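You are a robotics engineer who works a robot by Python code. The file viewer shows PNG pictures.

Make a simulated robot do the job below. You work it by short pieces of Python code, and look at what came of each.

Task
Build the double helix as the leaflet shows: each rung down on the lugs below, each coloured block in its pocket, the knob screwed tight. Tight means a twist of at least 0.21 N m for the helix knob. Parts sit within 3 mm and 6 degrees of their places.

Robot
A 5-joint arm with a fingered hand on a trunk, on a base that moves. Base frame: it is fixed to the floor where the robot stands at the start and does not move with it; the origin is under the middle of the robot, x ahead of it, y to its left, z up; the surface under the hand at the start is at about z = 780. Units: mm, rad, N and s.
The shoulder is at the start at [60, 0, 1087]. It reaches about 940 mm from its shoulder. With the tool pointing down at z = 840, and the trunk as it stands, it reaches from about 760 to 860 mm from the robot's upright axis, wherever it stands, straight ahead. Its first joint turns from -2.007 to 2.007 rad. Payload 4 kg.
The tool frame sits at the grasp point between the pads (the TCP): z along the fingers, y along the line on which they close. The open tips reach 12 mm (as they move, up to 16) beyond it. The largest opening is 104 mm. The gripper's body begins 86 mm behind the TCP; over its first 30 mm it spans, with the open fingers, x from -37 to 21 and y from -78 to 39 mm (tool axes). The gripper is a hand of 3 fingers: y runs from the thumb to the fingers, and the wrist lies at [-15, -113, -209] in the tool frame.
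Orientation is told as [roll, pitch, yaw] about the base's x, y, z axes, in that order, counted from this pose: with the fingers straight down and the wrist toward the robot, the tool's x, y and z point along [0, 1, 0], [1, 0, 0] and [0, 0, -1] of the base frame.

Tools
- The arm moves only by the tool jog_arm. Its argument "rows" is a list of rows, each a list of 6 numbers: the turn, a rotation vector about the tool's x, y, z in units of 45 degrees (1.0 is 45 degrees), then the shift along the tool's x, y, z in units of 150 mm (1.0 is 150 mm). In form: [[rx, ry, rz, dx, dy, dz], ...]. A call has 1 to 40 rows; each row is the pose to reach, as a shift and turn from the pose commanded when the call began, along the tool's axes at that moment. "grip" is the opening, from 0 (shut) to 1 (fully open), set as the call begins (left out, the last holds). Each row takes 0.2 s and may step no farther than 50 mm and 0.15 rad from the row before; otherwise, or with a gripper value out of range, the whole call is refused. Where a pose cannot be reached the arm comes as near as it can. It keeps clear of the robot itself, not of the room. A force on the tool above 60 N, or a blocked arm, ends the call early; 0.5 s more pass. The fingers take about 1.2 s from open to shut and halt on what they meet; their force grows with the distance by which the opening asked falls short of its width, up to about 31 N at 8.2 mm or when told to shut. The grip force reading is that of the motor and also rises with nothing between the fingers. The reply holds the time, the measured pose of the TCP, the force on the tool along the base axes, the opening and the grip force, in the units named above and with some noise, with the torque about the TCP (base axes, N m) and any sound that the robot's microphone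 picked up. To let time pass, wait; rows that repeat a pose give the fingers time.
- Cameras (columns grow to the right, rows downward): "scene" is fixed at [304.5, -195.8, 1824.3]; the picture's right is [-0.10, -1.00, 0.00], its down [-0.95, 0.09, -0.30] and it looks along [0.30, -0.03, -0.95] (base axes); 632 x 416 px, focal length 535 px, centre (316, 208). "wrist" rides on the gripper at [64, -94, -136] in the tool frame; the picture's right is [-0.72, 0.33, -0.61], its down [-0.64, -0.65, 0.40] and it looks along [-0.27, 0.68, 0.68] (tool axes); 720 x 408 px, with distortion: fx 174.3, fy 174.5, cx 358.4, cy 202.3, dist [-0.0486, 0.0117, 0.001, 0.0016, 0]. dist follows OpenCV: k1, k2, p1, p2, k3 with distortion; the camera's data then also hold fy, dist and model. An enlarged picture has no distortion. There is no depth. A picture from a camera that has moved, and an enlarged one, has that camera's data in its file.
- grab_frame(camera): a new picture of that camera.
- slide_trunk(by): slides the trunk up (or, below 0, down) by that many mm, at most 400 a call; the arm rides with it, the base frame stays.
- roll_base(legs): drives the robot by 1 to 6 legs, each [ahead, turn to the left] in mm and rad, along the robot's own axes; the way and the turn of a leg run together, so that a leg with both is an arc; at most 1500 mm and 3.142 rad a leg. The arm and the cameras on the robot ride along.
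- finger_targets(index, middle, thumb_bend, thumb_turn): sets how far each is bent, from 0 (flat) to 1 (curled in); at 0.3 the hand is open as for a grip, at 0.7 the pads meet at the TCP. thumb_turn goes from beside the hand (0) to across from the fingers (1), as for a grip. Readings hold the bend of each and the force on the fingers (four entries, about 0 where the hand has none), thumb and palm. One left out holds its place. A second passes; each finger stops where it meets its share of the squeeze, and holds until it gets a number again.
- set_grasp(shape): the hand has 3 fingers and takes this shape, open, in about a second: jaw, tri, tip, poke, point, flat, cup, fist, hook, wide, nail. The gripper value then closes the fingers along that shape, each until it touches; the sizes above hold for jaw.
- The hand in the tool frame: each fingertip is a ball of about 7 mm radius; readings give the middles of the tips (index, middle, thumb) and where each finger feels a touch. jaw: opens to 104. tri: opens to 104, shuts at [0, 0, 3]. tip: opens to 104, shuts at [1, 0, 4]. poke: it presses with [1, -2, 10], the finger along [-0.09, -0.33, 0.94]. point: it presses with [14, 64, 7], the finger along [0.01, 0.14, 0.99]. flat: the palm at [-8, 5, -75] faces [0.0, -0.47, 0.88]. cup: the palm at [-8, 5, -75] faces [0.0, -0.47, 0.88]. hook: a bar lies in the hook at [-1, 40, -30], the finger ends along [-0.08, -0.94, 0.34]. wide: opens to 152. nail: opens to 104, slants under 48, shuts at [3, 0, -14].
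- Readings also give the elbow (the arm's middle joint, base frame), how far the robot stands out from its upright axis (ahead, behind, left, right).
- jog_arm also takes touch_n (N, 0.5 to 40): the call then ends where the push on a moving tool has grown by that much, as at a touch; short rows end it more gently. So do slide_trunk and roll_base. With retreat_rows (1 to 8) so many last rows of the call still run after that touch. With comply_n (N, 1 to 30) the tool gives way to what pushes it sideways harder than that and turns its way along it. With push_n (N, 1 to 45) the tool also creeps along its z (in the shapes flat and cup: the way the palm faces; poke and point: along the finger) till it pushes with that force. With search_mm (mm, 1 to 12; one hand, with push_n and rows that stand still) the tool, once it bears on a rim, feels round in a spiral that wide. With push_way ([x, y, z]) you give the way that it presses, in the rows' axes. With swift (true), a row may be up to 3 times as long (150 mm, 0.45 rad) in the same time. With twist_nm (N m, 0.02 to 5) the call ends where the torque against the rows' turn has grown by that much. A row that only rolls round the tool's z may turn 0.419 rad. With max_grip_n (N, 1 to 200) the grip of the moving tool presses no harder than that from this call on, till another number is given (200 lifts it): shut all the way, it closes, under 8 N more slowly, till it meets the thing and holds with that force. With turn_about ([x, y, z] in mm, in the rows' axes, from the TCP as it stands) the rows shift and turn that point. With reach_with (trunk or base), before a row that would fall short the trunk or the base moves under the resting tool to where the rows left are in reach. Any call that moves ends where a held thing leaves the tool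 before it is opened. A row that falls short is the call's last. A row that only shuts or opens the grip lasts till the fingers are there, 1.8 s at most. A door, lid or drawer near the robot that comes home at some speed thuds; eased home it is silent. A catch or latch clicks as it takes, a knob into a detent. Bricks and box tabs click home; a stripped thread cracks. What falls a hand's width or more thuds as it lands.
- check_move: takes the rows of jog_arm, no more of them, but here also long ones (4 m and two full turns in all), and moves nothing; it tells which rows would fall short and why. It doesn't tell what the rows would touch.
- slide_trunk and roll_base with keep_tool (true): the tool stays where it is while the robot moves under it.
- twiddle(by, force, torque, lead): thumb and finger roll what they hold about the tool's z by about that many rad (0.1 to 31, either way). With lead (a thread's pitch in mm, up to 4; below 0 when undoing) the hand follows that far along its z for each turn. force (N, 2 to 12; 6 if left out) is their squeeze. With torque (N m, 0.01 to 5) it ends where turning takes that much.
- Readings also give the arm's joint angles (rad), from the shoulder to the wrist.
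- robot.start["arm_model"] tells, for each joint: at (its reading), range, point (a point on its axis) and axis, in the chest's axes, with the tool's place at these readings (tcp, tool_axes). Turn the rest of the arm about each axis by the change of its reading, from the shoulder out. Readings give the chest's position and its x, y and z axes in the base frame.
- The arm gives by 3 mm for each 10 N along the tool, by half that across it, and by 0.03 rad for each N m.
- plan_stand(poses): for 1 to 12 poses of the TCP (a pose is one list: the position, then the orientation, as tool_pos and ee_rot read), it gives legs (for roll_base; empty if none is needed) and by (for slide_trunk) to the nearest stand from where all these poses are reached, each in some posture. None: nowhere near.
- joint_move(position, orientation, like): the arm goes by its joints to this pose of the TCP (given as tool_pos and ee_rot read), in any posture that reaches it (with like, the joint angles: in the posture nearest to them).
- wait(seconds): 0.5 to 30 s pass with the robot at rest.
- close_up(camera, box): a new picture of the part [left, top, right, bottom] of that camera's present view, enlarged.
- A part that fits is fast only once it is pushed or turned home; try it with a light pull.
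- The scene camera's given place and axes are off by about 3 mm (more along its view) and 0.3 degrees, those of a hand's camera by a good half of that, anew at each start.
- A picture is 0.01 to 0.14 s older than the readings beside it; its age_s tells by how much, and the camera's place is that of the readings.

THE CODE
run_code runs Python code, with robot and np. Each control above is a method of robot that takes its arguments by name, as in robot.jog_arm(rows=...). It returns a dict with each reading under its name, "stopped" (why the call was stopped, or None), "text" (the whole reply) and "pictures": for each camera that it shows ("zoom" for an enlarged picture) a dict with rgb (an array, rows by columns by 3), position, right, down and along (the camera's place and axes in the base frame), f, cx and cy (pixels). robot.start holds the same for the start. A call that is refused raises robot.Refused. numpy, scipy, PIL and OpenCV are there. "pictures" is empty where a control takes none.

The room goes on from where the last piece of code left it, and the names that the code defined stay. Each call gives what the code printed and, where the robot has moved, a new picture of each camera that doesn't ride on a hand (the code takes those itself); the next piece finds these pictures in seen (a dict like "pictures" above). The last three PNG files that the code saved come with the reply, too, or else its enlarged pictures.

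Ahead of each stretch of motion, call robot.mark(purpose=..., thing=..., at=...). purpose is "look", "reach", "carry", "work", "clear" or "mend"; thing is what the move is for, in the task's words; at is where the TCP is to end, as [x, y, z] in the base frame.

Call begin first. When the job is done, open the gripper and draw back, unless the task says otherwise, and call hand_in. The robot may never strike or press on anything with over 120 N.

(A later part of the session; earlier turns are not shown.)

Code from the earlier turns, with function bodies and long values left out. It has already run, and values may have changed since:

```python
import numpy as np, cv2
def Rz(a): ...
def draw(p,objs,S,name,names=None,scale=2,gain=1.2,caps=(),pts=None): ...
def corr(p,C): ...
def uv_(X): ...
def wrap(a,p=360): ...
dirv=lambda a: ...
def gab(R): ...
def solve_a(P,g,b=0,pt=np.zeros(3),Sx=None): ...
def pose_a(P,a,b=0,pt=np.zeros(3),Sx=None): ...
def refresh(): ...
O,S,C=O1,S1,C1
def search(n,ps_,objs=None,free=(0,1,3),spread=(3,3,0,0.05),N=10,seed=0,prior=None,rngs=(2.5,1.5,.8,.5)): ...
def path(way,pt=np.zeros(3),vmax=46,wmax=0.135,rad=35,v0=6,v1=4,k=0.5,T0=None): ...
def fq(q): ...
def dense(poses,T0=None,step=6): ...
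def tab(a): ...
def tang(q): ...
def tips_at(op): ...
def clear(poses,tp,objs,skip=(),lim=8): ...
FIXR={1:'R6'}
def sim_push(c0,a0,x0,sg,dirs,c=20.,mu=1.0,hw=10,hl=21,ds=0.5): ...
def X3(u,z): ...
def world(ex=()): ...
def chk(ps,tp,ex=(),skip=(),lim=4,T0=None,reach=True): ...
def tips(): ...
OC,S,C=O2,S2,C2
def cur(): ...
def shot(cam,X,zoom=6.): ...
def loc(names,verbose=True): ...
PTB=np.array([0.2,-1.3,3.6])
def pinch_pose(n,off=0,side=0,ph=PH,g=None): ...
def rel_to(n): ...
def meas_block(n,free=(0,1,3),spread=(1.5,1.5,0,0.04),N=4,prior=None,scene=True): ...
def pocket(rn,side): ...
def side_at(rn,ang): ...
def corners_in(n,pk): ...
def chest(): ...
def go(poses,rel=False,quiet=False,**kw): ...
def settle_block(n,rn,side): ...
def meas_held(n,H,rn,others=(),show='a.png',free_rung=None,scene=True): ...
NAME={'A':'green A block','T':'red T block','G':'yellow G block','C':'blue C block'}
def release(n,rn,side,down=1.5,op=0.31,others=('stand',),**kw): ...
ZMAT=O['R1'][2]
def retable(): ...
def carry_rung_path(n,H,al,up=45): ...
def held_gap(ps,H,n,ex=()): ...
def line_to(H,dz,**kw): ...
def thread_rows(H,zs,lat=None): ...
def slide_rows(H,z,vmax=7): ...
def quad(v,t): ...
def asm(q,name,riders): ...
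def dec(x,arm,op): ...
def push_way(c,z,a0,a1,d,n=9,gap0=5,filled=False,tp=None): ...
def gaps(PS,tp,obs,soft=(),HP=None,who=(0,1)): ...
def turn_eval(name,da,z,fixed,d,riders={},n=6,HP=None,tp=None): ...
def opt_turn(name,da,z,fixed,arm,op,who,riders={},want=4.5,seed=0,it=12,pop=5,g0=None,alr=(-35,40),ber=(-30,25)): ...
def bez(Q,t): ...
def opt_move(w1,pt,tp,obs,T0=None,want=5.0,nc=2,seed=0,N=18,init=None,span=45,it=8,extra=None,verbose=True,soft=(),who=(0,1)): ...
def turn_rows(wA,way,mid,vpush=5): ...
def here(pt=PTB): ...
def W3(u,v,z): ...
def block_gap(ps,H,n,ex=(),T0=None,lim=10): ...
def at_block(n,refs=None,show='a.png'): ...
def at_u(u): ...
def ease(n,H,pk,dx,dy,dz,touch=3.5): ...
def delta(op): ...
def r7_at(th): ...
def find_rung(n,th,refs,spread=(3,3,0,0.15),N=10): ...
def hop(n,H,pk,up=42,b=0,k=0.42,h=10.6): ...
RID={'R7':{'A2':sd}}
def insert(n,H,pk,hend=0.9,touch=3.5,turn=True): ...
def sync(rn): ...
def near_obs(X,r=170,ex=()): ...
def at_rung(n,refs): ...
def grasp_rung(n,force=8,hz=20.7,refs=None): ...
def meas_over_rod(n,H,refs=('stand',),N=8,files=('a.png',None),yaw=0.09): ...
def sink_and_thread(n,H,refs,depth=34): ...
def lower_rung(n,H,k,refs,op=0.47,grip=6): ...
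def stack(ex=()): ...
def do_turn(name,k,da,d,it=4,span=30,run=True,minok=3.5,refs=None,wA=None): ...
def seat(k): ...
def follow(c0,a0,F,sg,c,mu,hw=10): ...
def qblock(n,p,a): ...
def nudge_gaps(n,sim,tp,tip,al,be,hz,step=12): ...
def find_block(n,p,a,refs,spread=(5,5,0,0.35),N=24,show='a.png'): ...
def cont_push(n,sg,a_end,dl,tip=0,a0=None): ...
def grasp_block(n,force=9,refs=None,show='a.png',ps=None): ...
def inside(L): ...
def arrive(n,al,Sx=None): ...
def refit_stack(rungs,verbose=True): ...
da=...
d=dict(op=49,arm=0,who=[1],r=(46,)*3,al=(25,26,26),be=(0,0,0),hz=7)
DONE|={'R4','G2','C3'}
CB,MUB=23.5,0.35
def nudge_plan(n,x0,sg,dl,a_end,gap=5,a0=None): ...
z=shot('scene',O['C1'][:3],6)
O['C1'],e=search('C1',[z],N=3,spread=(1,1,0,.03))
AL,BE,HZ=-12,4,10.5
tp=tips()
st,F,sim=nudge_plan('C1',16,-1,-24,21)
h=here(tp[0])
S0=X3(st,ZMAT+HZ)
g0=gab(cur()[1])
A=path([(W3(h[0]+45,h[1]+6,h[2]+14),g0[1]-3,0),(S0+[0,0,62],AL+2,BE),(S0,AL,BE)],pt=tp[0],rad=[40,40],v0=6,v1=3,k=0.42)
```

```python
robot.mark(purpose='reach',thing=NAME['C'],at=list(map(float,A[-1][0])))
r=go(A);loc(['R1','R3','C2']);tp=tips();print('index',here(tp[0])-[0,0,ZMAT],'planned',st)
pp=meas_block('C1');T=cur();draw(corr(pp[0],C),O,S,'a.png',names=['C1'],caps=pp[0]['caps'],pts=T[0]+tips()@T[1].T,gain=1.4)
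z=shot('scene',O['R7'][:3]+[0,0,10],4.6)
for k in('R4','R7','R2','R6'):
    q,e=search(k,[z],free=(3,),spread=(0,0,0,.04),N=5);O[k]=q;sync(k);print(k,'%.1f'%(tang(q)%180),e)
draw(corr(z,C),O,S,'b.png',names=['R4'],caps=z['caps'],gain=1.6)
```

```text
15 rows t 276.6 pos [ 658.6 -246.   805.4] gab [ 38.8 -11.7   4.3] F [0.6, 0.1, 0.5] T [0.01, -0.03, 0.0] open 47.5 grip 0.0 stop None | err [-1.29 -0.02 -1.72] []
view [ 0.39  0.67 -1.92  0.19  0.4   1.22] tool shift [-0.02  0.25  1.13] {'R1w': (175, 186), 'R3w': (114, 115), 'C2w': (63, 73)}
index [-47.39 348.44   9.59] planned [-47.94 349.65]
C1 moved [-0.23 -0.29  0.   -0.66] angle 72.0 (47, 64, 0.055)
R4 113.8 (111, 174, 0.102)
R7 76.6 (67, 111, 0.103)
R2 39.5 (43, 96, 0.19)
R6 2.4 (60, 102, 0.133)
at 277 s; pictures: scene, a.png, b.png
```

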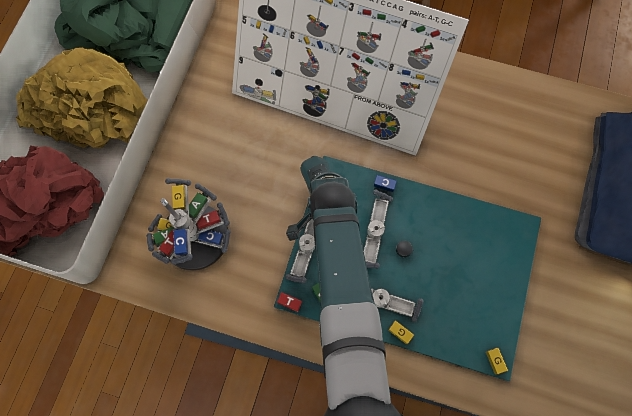

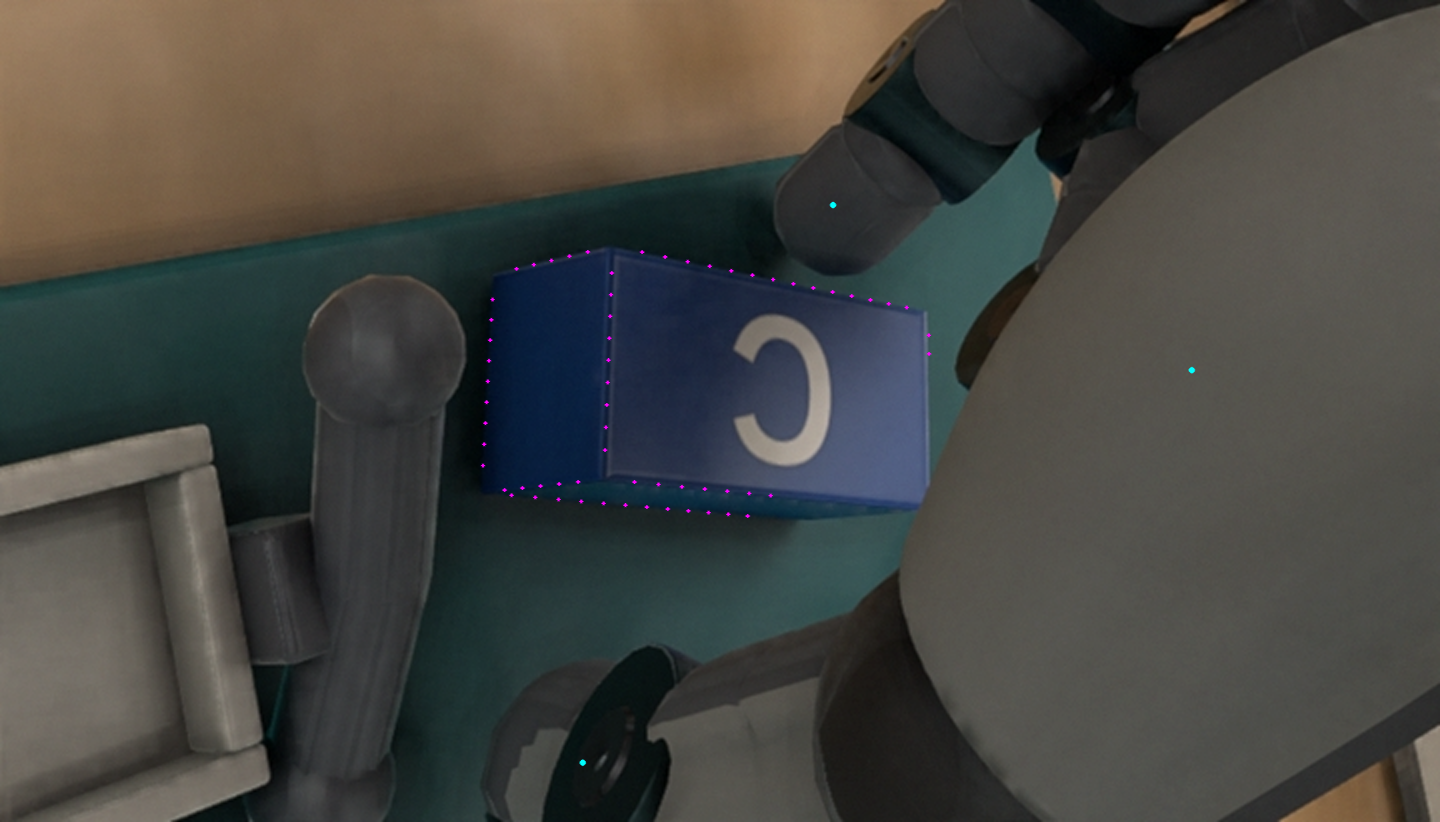

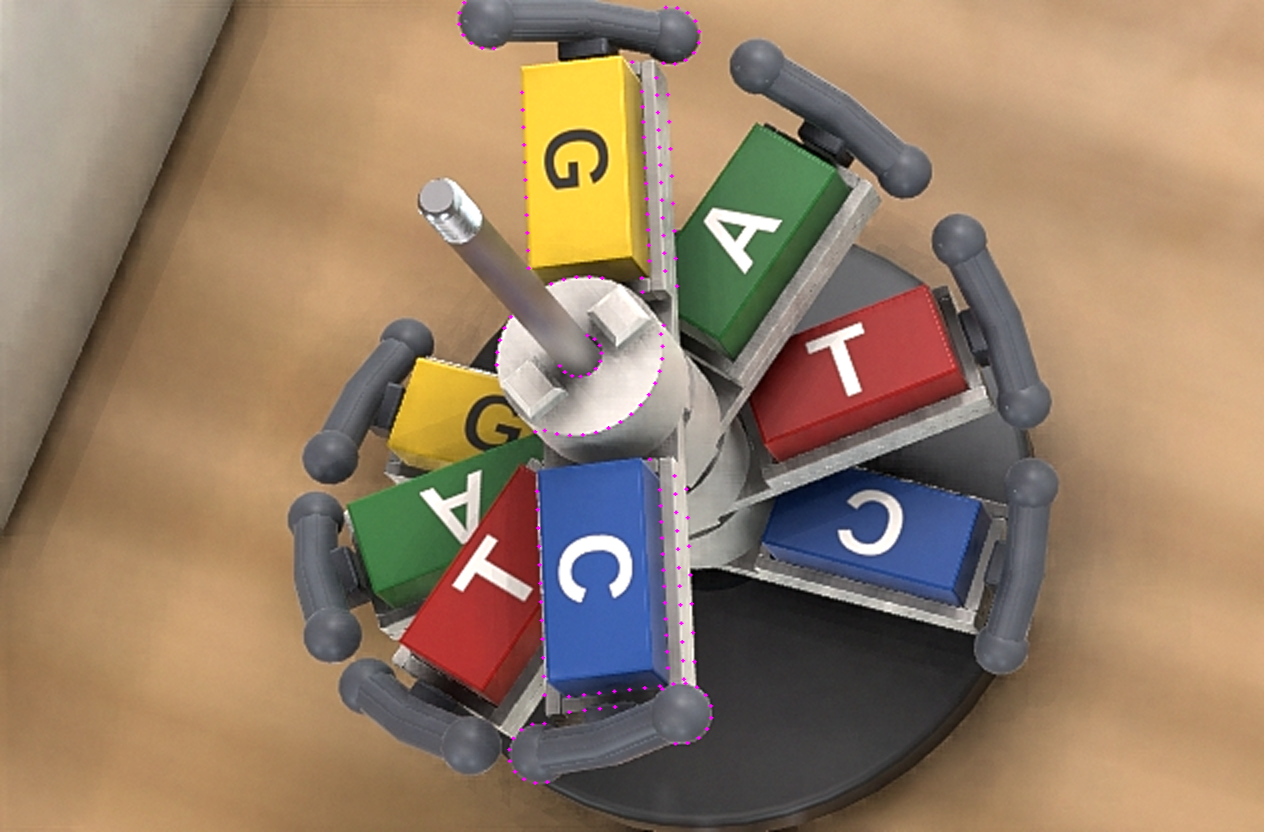

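```python
st,F,sim=nudge_plan('C1',16,-1,-24,20);tp=tips()
idx=list(range(0,len(F)-4,8))+[len(F)-1];ts=np.array(idx)/(len(F)-1);als=AL+(-2-AL)*np.clip((ts-0.25)/0.75,0,1);bes=BE*(1-np.clip((ts-0.25)/0.75,0,1))
way=[(X3(F[i],ZMAT+HZ),a_,b_) for i,a_,b_ in zip(idx,als,bes)];nb=near_obs(O['C1'][:3],170,ex=('C1',))
g_=gaps([pose_a(*w,tp[0]) for w in way],tp,[{**nb,'C1':qblock('C1',sim[i][1],sim[i][2])} for i in idx],soft=('C1',),who=(0,));print(min(g_))
B=path(way,pt=tp[0],rad=20,vmax=6,v0=3.5,v1=2.5,wmax=0.3);print(len(B))
if min(g_)[0]>4:
    robot.mark(purpose='work',thing=NAME['C'],at=list(map(float,B[-1][0])))
    r=go(B,rel=0.6,touch_n=4)
    find_block('C1',sim[-1][1],sim[-1][2],['R1','R3','C2'],spread=(4,4,0,.25),N=18);print('predicted',sim[-1][1:])
```

```text
(8.67, 'th3/R1')
13
13 rows t 279.6 pos [ 625.  -273.   805.7] gab [21.5 -2.1 -0.3] F [-0.5, -0.6, -0.4] T [0.02, 0.02, 0.02] open 47.5 grip 0.1 stop None | err [ 0.89  0.32 -1.05] []
view [ 0.22  2.68 -0.46  0.11  0.36  1.73] tool shift [-0.27  0.35  1.47] {'R1w': (169, 174), 'R3w': (173, 178), 'C2w': (13, 19)}
C1 [-10.16 312.02] angle 17.2 (64, 109, 0.11)
tips in block frame [[15.1, 16.5, 11.0], [19.8, -48.4, 12.9]]
predicted (array([ -3.26, 312.89]), np.float64(19.657896922775084), np.float64(9.84096737474621))
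at 280 s; pictures: scene, a.png, b.png
```

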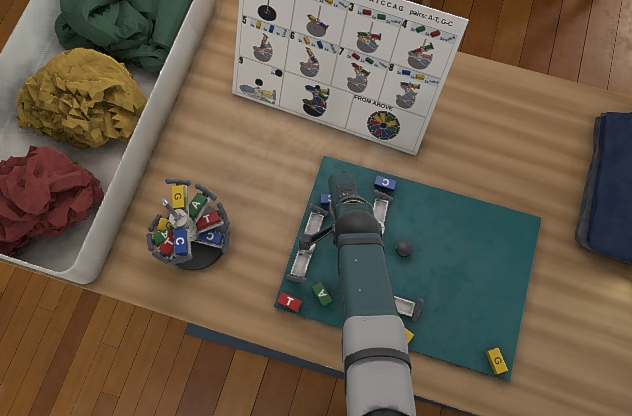

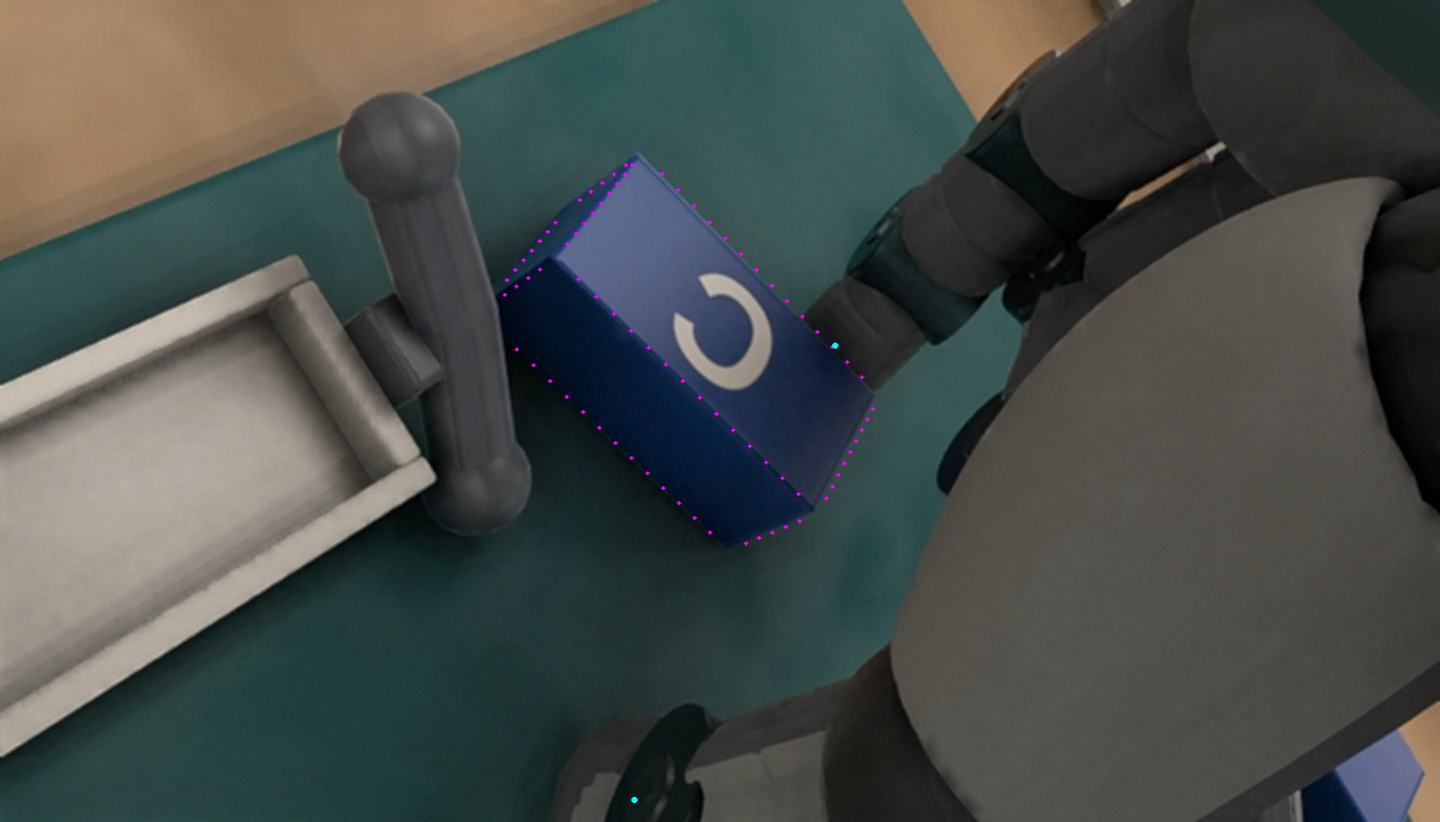

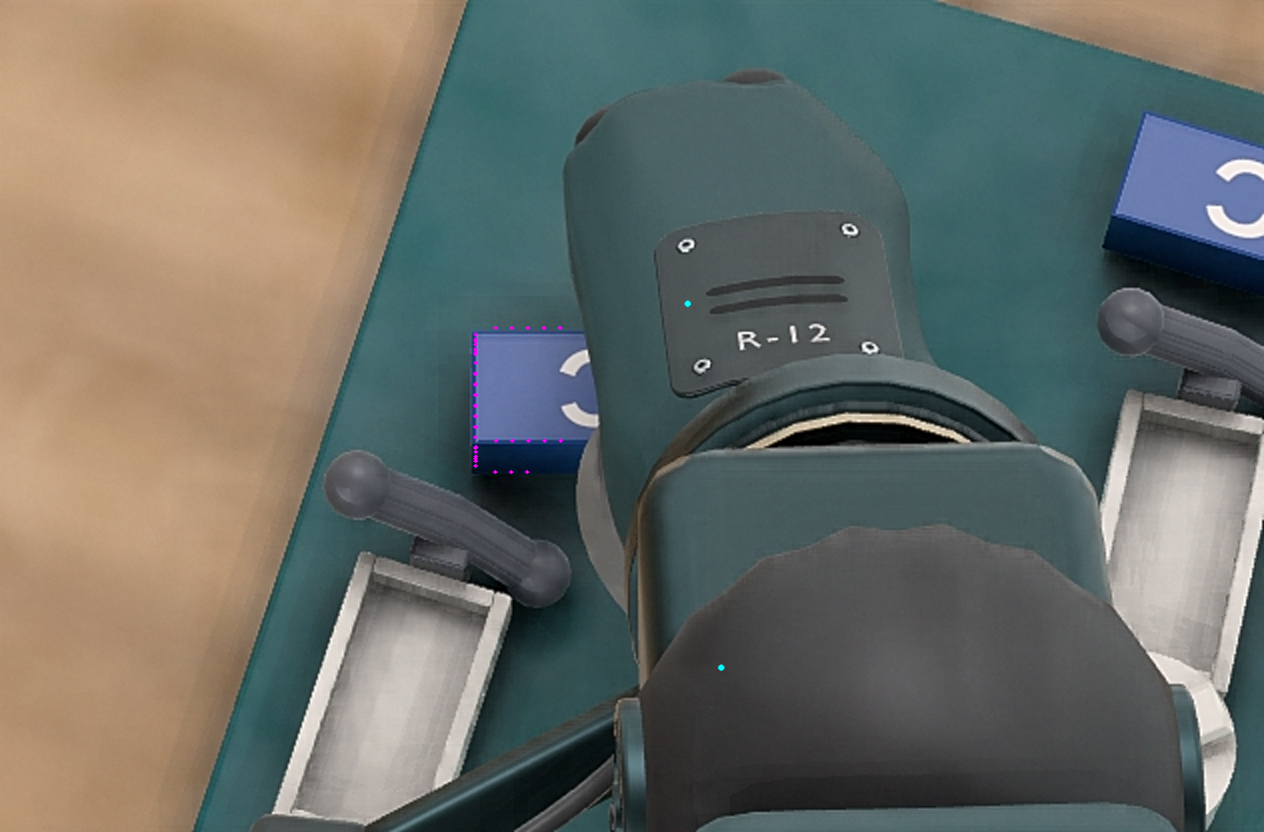

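```python
for off,side in((0,1.5),(2,4),(3,5),(2,7),(0,8)):
    P,a,g=pinch_pose('C1',g=17,off=off,side=side,ph=12.3);ps=path([(P,a,0)],pt=PTB,vmax=9,v0=5,v1=3)
    print(off,side,round(a,1),clear(dense(ps,step=2),tips(),world(('C1',)),lim=9),clear([ps[-1]],tips_at(35),world(('C1',)),lim=9))
```

```text
0 1.5 1.9 {('th3', 'R1'): (-0.3, 8)} {('th3', 'R1'): (1.1, 0)}
2 4 1.8 {('th3', 'R1'): (1.6, 10)} {('th3', 'R1'): (3.8, 0)}
3 5 1.8 {('th3', 'R1'): (2.6, 10)} {('th3', 'R1'): (5.1, 0)}
2 7 1.8 {('th3', 'R1'): (2.3, 10)} {('th3', 'R1'): (5.6, 0)}
0 8 1.9 {('th3', 'R1'): (1.0, 12)} {('th3', 'R1'): (5.0, 0)}
at 280 s; pictures: none, as the robot has not moved
```

```python
P,a,g=pinch_pose('C1',g=17,off=4,side=5,ph=12.5)
ps=path([(P+Rz(tab(17))@[5,-4,0],a,0),(P,a,0)],pt=PTB,rad=6,vmax=7,v0=5,v1=2.5)
print(clear(dense(ps,step=2),tips(),world(('C1',)),lim=9))
robot.mark(purpose='reach',thing=NAME['C'],at=list(map(float,ps[-1][0])))
r=go(ps,rel=0.7);loc(['R1','R3']);d_=rel_to('C1');print(d_)
T=cur();dz=12-d_[2]
H=grasp_block('C1',force=9,refs=['R1','R3'],ps=[(T[0]+[0,0,dz],T[1])] if abs(dz)>1.2 else None)
z=shot('scene',O['R1'][:3],4.8);q,e=search('R1',[z],N=3,spread=(1,1,0,.02));print('R1',fq(q-O['R1']),e)
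sd=side_at('R5',0);pk=pocket('R5',sd)
ps,m=hop('C1',H,pk,up=48)
```

```text
{('th3', 'R1'): (3.6, 8)}
7 rows t 281.3 pos [ 647.  -262.8  804.7] gab [17.1  1.6  0.2] F [0.0, 0.3, -0.7] T [0.01, -0.01, 0.0] open 47.5 grip 0.1 stop None | err [-0.91 -0.88  0.27] []
view [0.25 1.38 0.83 0.72 0.56 1.01] tool shift [0.59 0.67 0.88] {'R1w': (154, 163), 'R3w': (168, 177)}
[ 4.37  5.43 13.1 ]
1 rows t 283.2 pos [ 647.1 -263.   804.2] gab [17.1  1.7  0.2] F [-0.4, 1.0, 0.1] T [-0.03, -0.04, -0.02] open 13.9 grip 9.1 stop None | err [-0.52 -0.89 -1.33] ['mean force: [-0.04, -0.07, -0.12]']
view [0.24 1.27 0.83 0.66 0.61 0.96] tool shift [0.55 0.71 0.83] {'R1w': (151, 163), 'R3w': (170, 177)}
C1 moved [-0.09  0.87  0.    3.42] angle 20.6 (35, 53, 0.094)
pinch in block frame [ 4.49 -0.71 13.11] tilt [ 0.51 -0.27] {'C1w': (45, 50)} template (161, 46) tips [ 2.04 11.01  4.16] [ -0.08 -19.     3.15]
R1 [-0.03 -0.    0.    0.04] (122, 159, 0.089)
15 rows; every row is in reach ; gaps {}
alpha 7.9 beta 0.0 block tilt [ 5.82 -3.57] block gaps {'R1': (9.3, 1), 'R5': (5.2, 45)}
at 283 s; pictures: scene, a.png
```

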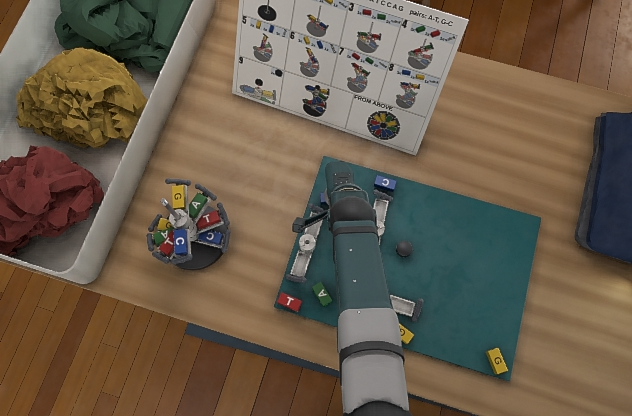

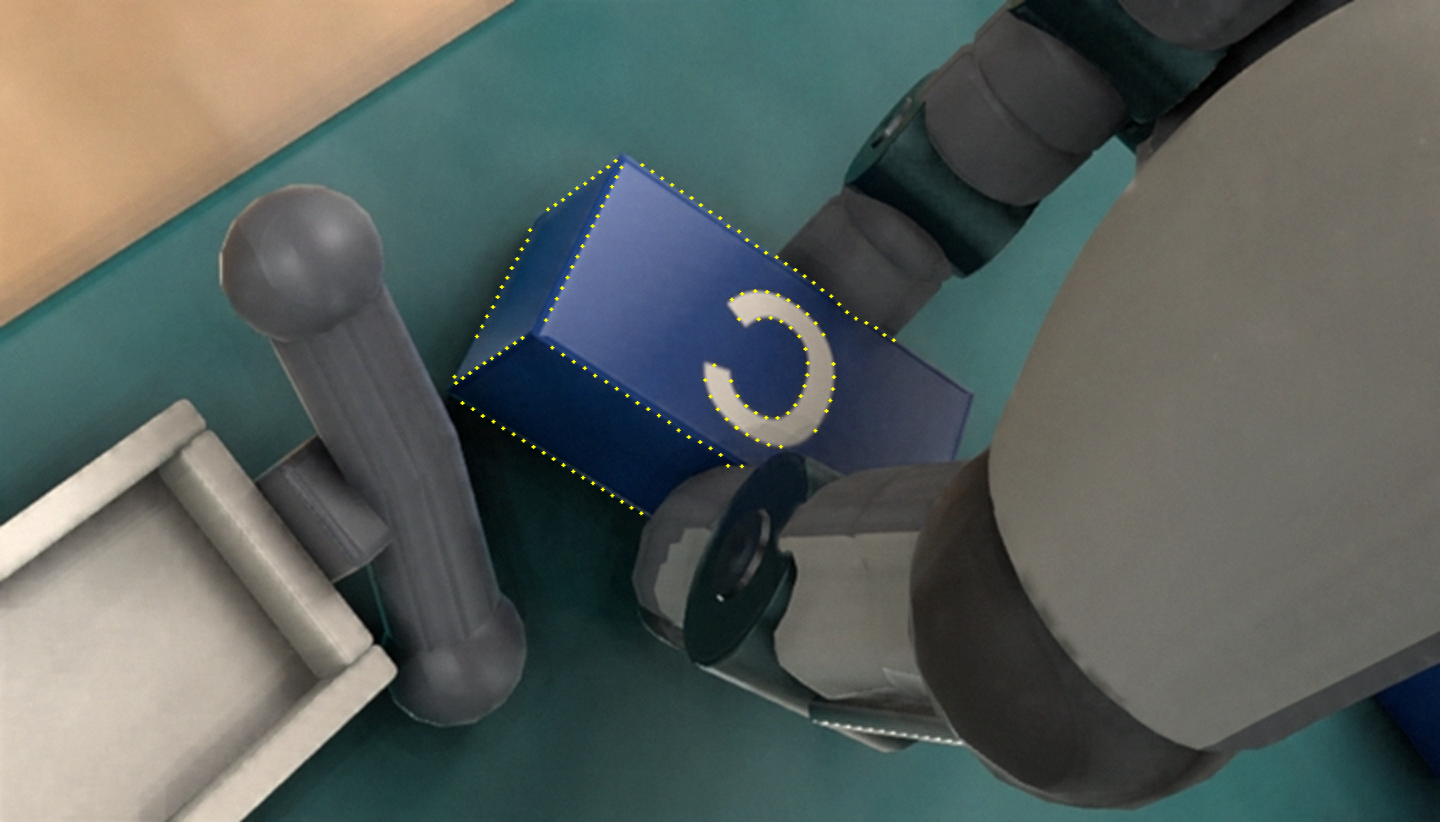

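```python
robot.mark(purpose='carry',thing=NAME['C'],at=list(map(float,pk[:3]+[0,0,15])))
r=go(ps)
OT=('R3','R1','A3')
H=meas_held('C1',H,'R5',OT,free_rung=(3,),show='b.png');pk=pocket('R5',sd);L=corners_in('C1',pk)
if np.linalg.norm(L.mean(0)[:2])<2.5 and L[:,2].min()>7:
    r=insert('C1',H,pk,hend=0.5)
    H=meas_held('C1',H,'R5',OT,free_rung=(0,1,3));pk=pocket('R5',sd);L=corners_in('C1',pk);print(inside(L))
```

```text
15 rows t 286.6 pos [ 418.1 -374.8  824.6] gab [-5.2  7.9 -0.1] F [0.7, -1.1, 0.8] T [0.0, -0.01, 0.01] open 13.9 grip 8.6 stop None | err [ 1.65 -0.34  0.31] []
view [ 0.1 -1.8 -0.9 -0.7  0.5  0.6] in-hand change [ 0.4  -0.21 -0.39] [ 0.12 -0.1   1.11] {'R5w': (99, 103), 'R3w': (152, 180), 'R1w': (196, 225), 'A3w': (65, 84), 'R5s': (169, 179)} {'C1w': (137, 161), 'C1s': (24, 40)} rung moved [ 0.    0.    0.   -0.02]
middle in pocket frame [-1.14  0.9  14.52] yaw -1.1 x -22.19 19.91 y -9.49 11.28 z [12.2 11.9 17.1 16.8]
7 rows t 288.3 pos [ 416.5 -375.8  811.8] gab [-4.3  7.2 -0.2] F [0.3, 0.2, -0.3] T [0.03, 0.01, -0.02] open 12.8 grip 9.3 stop None | err [-0.99 -2.06 -0.24] []
view [2.8 1.1 1.  1.  1.  0.6] in-hand change [ 0.51  0.42 -0.13] [0.63 0.9  3.51] {'R5w': (31, 52), 'R3w': (149, 173), 'R1w': (186, 223), 'A3w': (73, 84), 'R5s': (54, 126)} {'C1w': (135, 147), 'C1s': (22, 34)} rung moved [ 1.29 -0.97  0.   -0.17]
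middle in pocket frame [-0.48 -0.86  2.96] yaw -3.5 x -21.89 20.93 y -12.11 10.4 z [0.4 0.5 5.4 5.5]
False
at 289 s; pictures: scene, b.png, a.png
```

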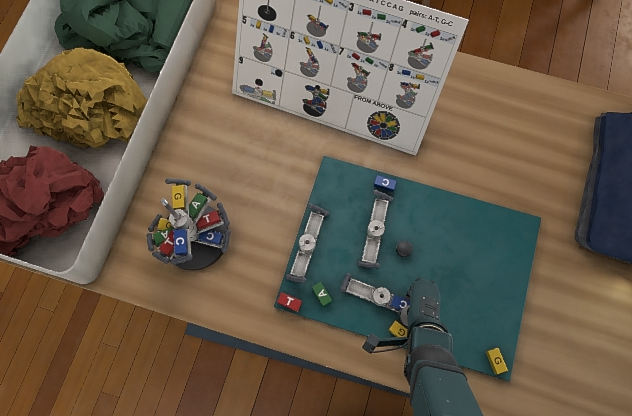

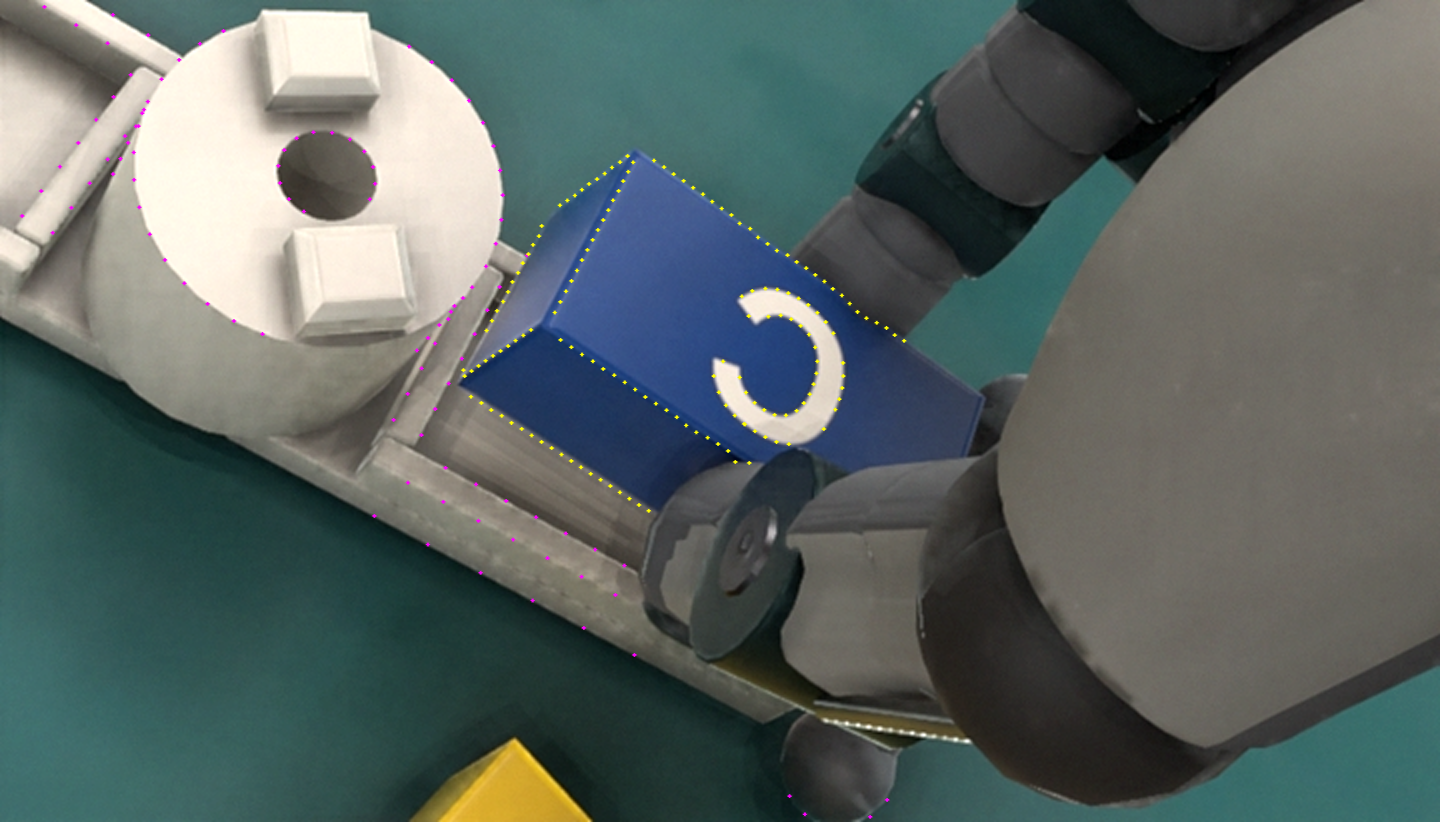

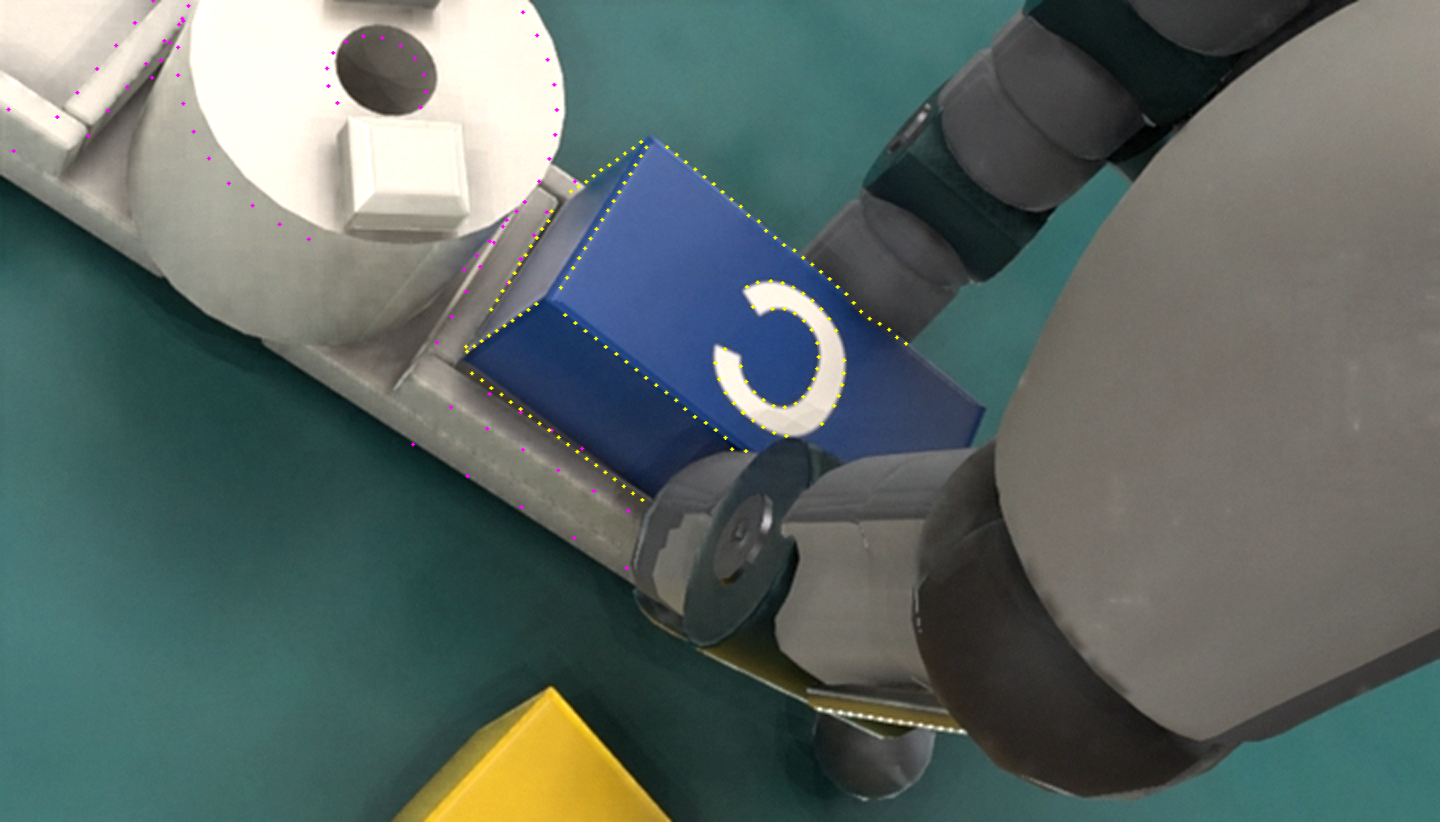

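```python
def refit_rung_on_mat(rn,refs,spread=(2,2,0,.08),N=10):
    refresh();loc(list(refs));qw=shot('wrist',O[rn][:3]+[0,0,10],3.2);qs=shot('scene',O[rn][:3],4.8);q0=O[rn].copy()
    O[rn],e=search(rn,[qw,qs],N=N,spread=spread,rngs=(3,2,1.2,.7,.5));sync(rn);print(rn,'moved',fq(O[rn]-q0),'angle %.1f'%tang(O[rn]),e);return qw,qs
qw,qs=refit_rung_on_mat('R5',OT)
H=meas_held('C1',H,'R5',OT,free_rung=(0,1,3));pk=pocket('R5',sd);L=corners_in('C1',pk);print(inside(L))
draw(corr(qs,C),O,S,'b.png',names=['R5','G3','C1'],caps=qs['caps'],gain=1.5)
```

```text
view [2.83 1.51 1.24 1.09 0.97 0.72] tool shift [0.98 1.45 0.39] {'R3w': (149, 172), 'R1w': (188, 224), 'A3w': (74, 84)}
R5 moved [ 1.34 -0.77  0.   -3.04] angle -4.3 (280, 366, 0.079)
view [2.6 1.9 1.2 1.2 1.  0.8] in-hand change [ 0.07 -0.14 -0.12] [0.07 0.04 0.2 ] {'R5w': (84, 90), 'R3w': (148, 171), 'R1w': (187, 221), 'A3w': (72, 84), 'R5s': (166, 184)} {'C1w': (142, 150), 'C1s': (21, 34)} rung moved [ 0.04  0.01  0.   -0.01]
middle in pocket frame [-0.6  -0.34  3.21] yaw -0.6 x -21.54 20.35 y -10.57 9.89 z [0.6 0.8 5.7 5.8]
False
at 289 s; pictures: a.png, b.png
```

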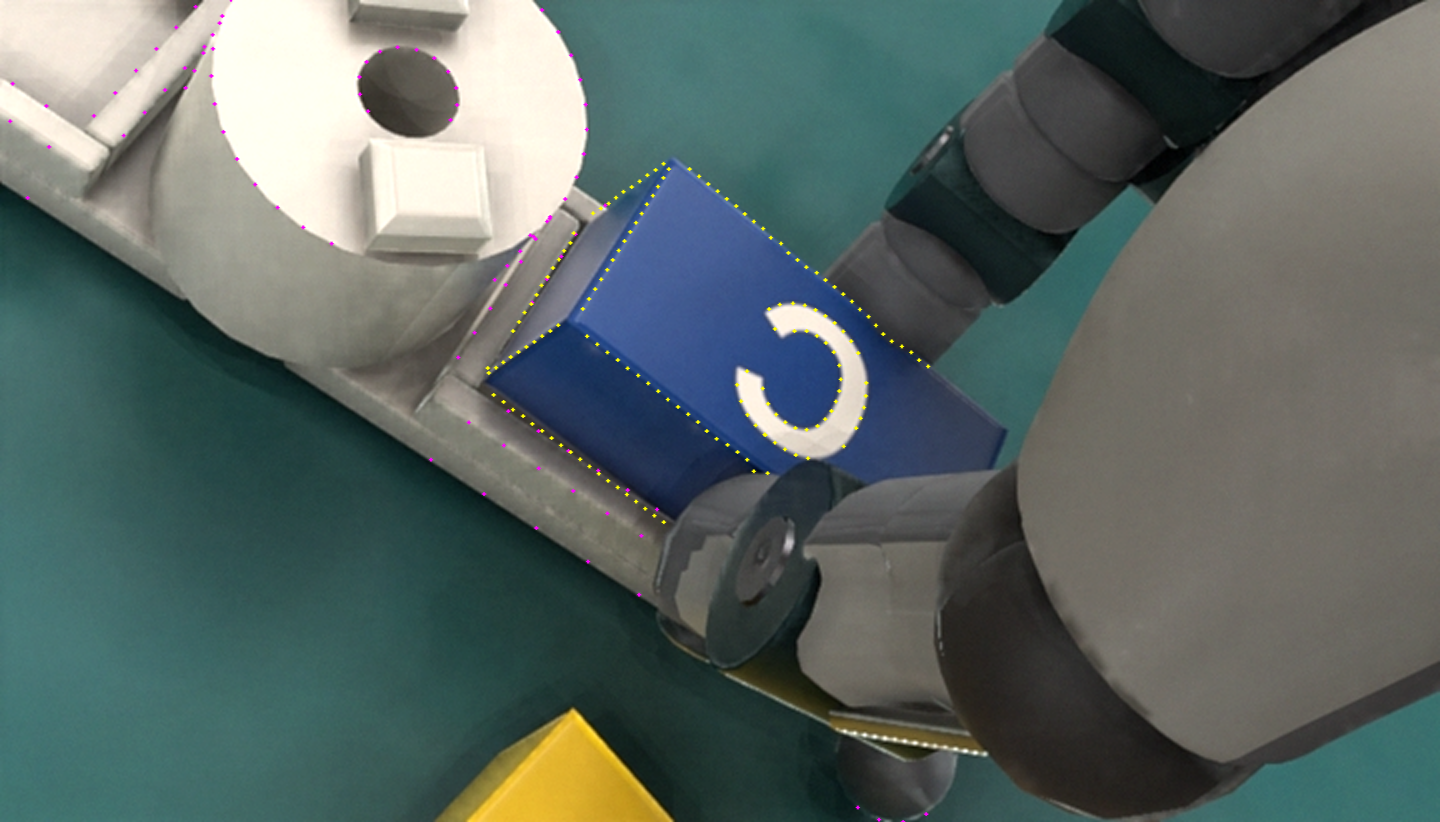

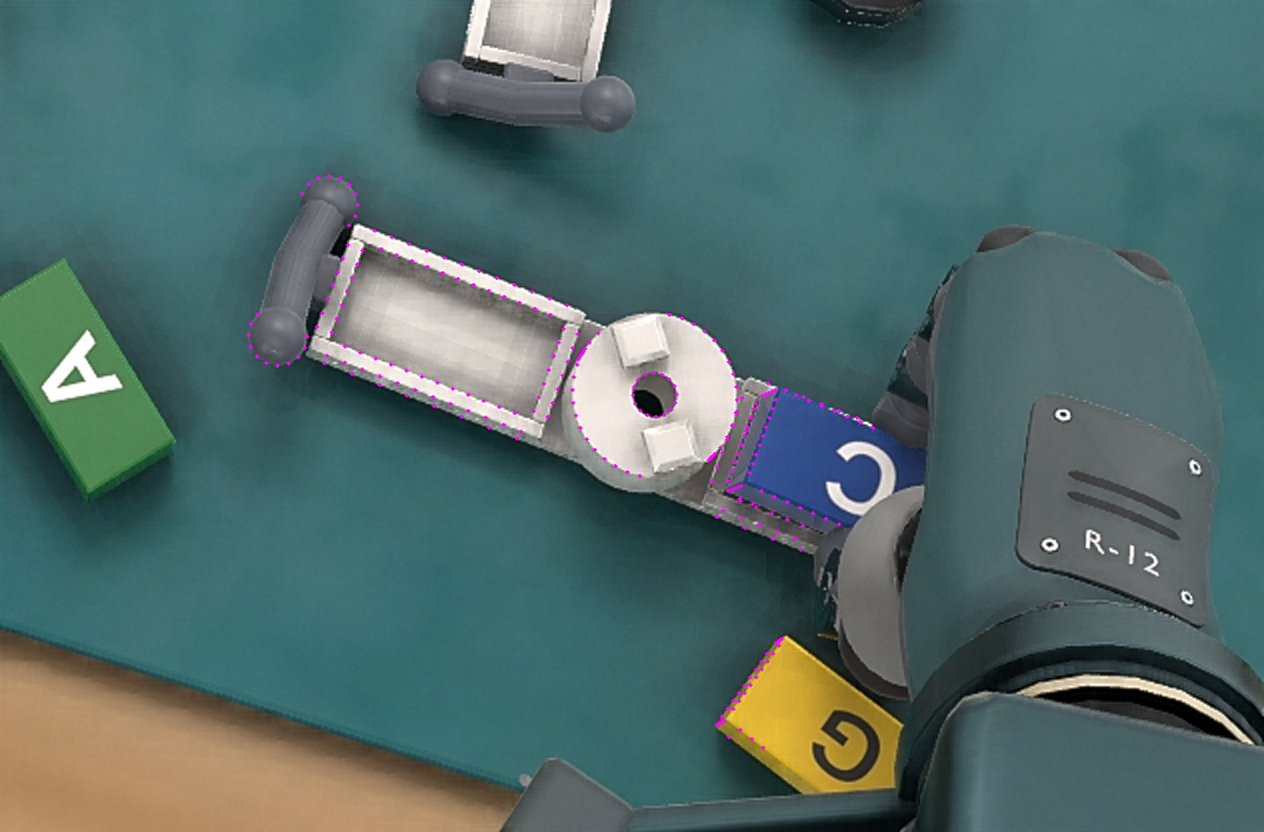

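```python
r=ease('C1',H,pk,0.7,0.2,-1.0)
H=meas_held('C1',H,'R5',OT,free_rung=(0,1,3),show='b.png');pk=pocket('R5',sd);L=corners_in('C1',pk);print(inside(L))
print(clear([cur()],tips_at(26),world(('C1',)),lim=8))
if inside(L):
    release('C1','R5',sd,down=0,op=0.255,others=OT,files=('a.png',None))
```

```text
3 rows t 289.4 pos [ 417.5 -375.5  811.8] gab [-4.3  7.2 -0.2] F [-0.2, -0.1, -0.9] T [0.05, -0.02, 0.0] open 12.8 grip 9.2 stop None | err [ 1.5   1.46 -0.7 ] []
view [ 0.6  0.6 -0.4 -1.3 -0.8  0.5] in-hand change [-0.2  -0.02 -0.07] [ 0.01 -0.22 -0.33] {'R5w': (72, 80), 'R3w': (153, 176), 'R1w': (186, 222), 'A3w': (70, 84), 'R5s': (158, 172)} {'C1w': (137, 154), 'C1s': (13, 23)} rung moved [ 0.04 -0.04  0.   -0.13]
middle in pocket frame [-0.41 -0.32  2.  ] yaw -0.2 x -21.29 20.47 y -10.39 9.74 z [-0.5 -0.4  4.4  4.5]
True
{('th3', 'R5'): (3.0, 0), ('ix3', 'R5'): (5.8, 0), ('th3', 'G3'): (7.6, 0)}
3 rows t 291.0 pos [ 417.5 -375.5  811.9] gab [-4.3  7.2 -0.2] F [-0.4, -0.1, 0.5] T [0.0, 0.0, 0.0] open 26.3 grip 0.0 stop None | err [ 1.27  0.73 -0.32] ['mean force: [-0.09, -0.04, -0.03]']
R5 moved [-0.5  -0.68  0.    0.25] angle -4.2 {'R5w': (76, 83), 'R3w': (152, 174), 'R1w': (183, 221), 'A3w': (68, 84), 'R5s': (167, 180)} {'C1w': (33, 34), 'C1s': (25, 25)}
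middle in pocket frame [ 0.28 -0.35  0.15] yaw 0.1 x -20.73 21.29 y -10.37 9.67 z [0.2 0.1 0.2 0.1]
at 291 s; pictures: scene, b.png, a.png
```

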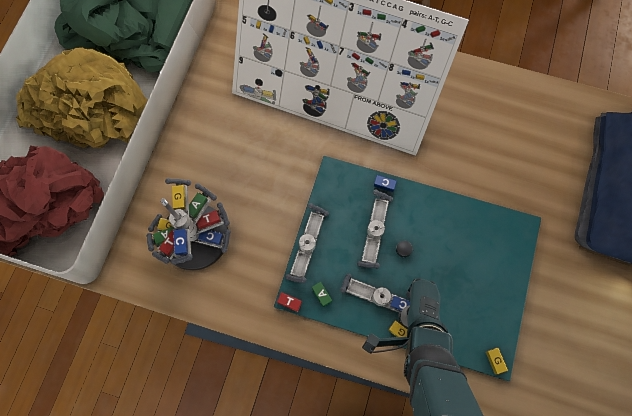

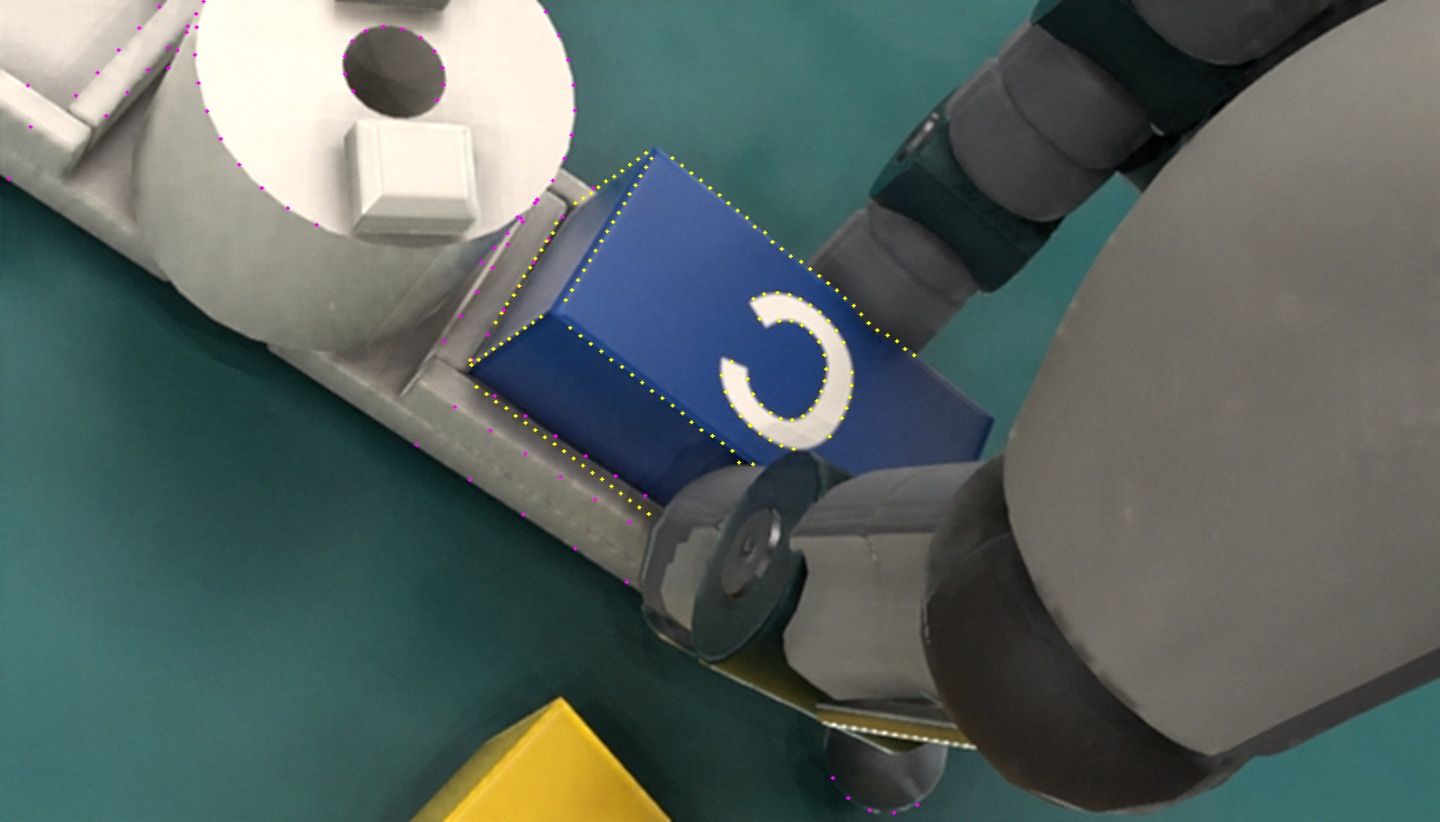

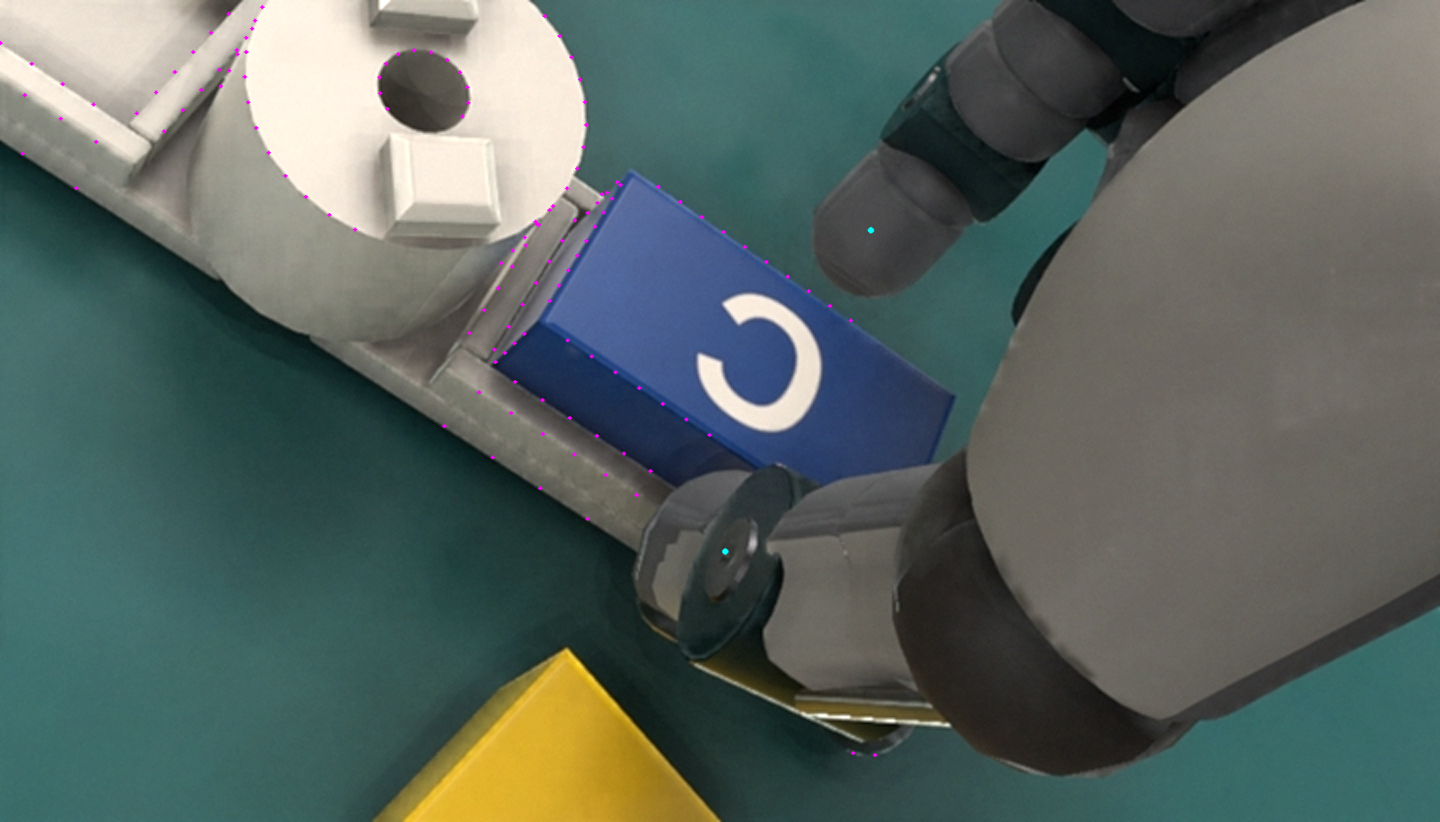

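```python
settle_block('C1','R5',sd);RID['R5']={'C1':sd}
z=shot('scene',O['G4'][:3],6);O['G4'],e=search('G4',[z],N=3,spread=(1,1,0,.03));a0=wrap(tang(O['G4']),180);print(uv_(O['G4'][:3]),a0,e)
pk=pocket('R5',1-sd);X=pk[:3]+[0,0,12];ap=solve_a(X,wrap(tang(pk),180),0,PTB);print('place alpha',ap,clear([pose_a(X,ap,0,PTB)],tips_at(30),world(),lim=7))
P,a,g=pinch_pose('G4',g=-54);print('direct',a,clear([pose_a(P,a,0,PTB)],tips_at(30),world(('G4',)),lim=9))
st,F,sim=nudge_plan('G4',16,1,10,-33,a0=a0);print(st,F[-1],len(F)*.5,sim[-1][1:])
q=qblock('G4',sim[-1][1],sim[-1][2]);AL=solve_a(q[:3]+[0,0,12],sim[-1][2],0,PTB);print(AL);HZ=10.8
for op in(36,47): print(op,min(nudge_gaps('G4',[(st,)+sim[0][1:]]+sim,tips_at(op),2,AL,0,HZ,step=6)))
tp=tips_at(40);h=here(tp[2]);S0=X3(st,ZMAT+HZ);g0=gab(cur()[1])
A=path([(W3(h[0],h[1],h[2]+36),g0[1],0),(S0+[0,0,44],AL,0),(S0,AL,0)],pt=tp[2],rad=[22,28],v0=6,v1=3,k=0.42)
cl=chk(A,tp,lim=8)
```

```text
[370.96 100.78] -54.12701576663986 (74, 84, 0.05)
place alpha 14.098214585070954 {('ix3', 'R3'): (2.7, 0), ('ix2', 'R3'): (1.2, 0), ('th3', 'R5'): (4.2, 0), ('ix3', 'R5'): (4.9, 0)}
direct 33.23835019434816 {}
[362.67  75.04] [382.72  89.78] 20.5 (array([380.46, 111.21]), np.float64(-32.71993096340444), np.float64(13.484038630728769))
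11.87904801788263
36 (7.95, 'th3/G4')
47 (7.5, 'th3/G4')
13 rows; every row is in reach ; gaps {('th3', 'G3'): (6.0, 0), ('th3', 'G4'): (4.3, 37)}
at 291 s; pictures: scene, 1993_zoom.png
```

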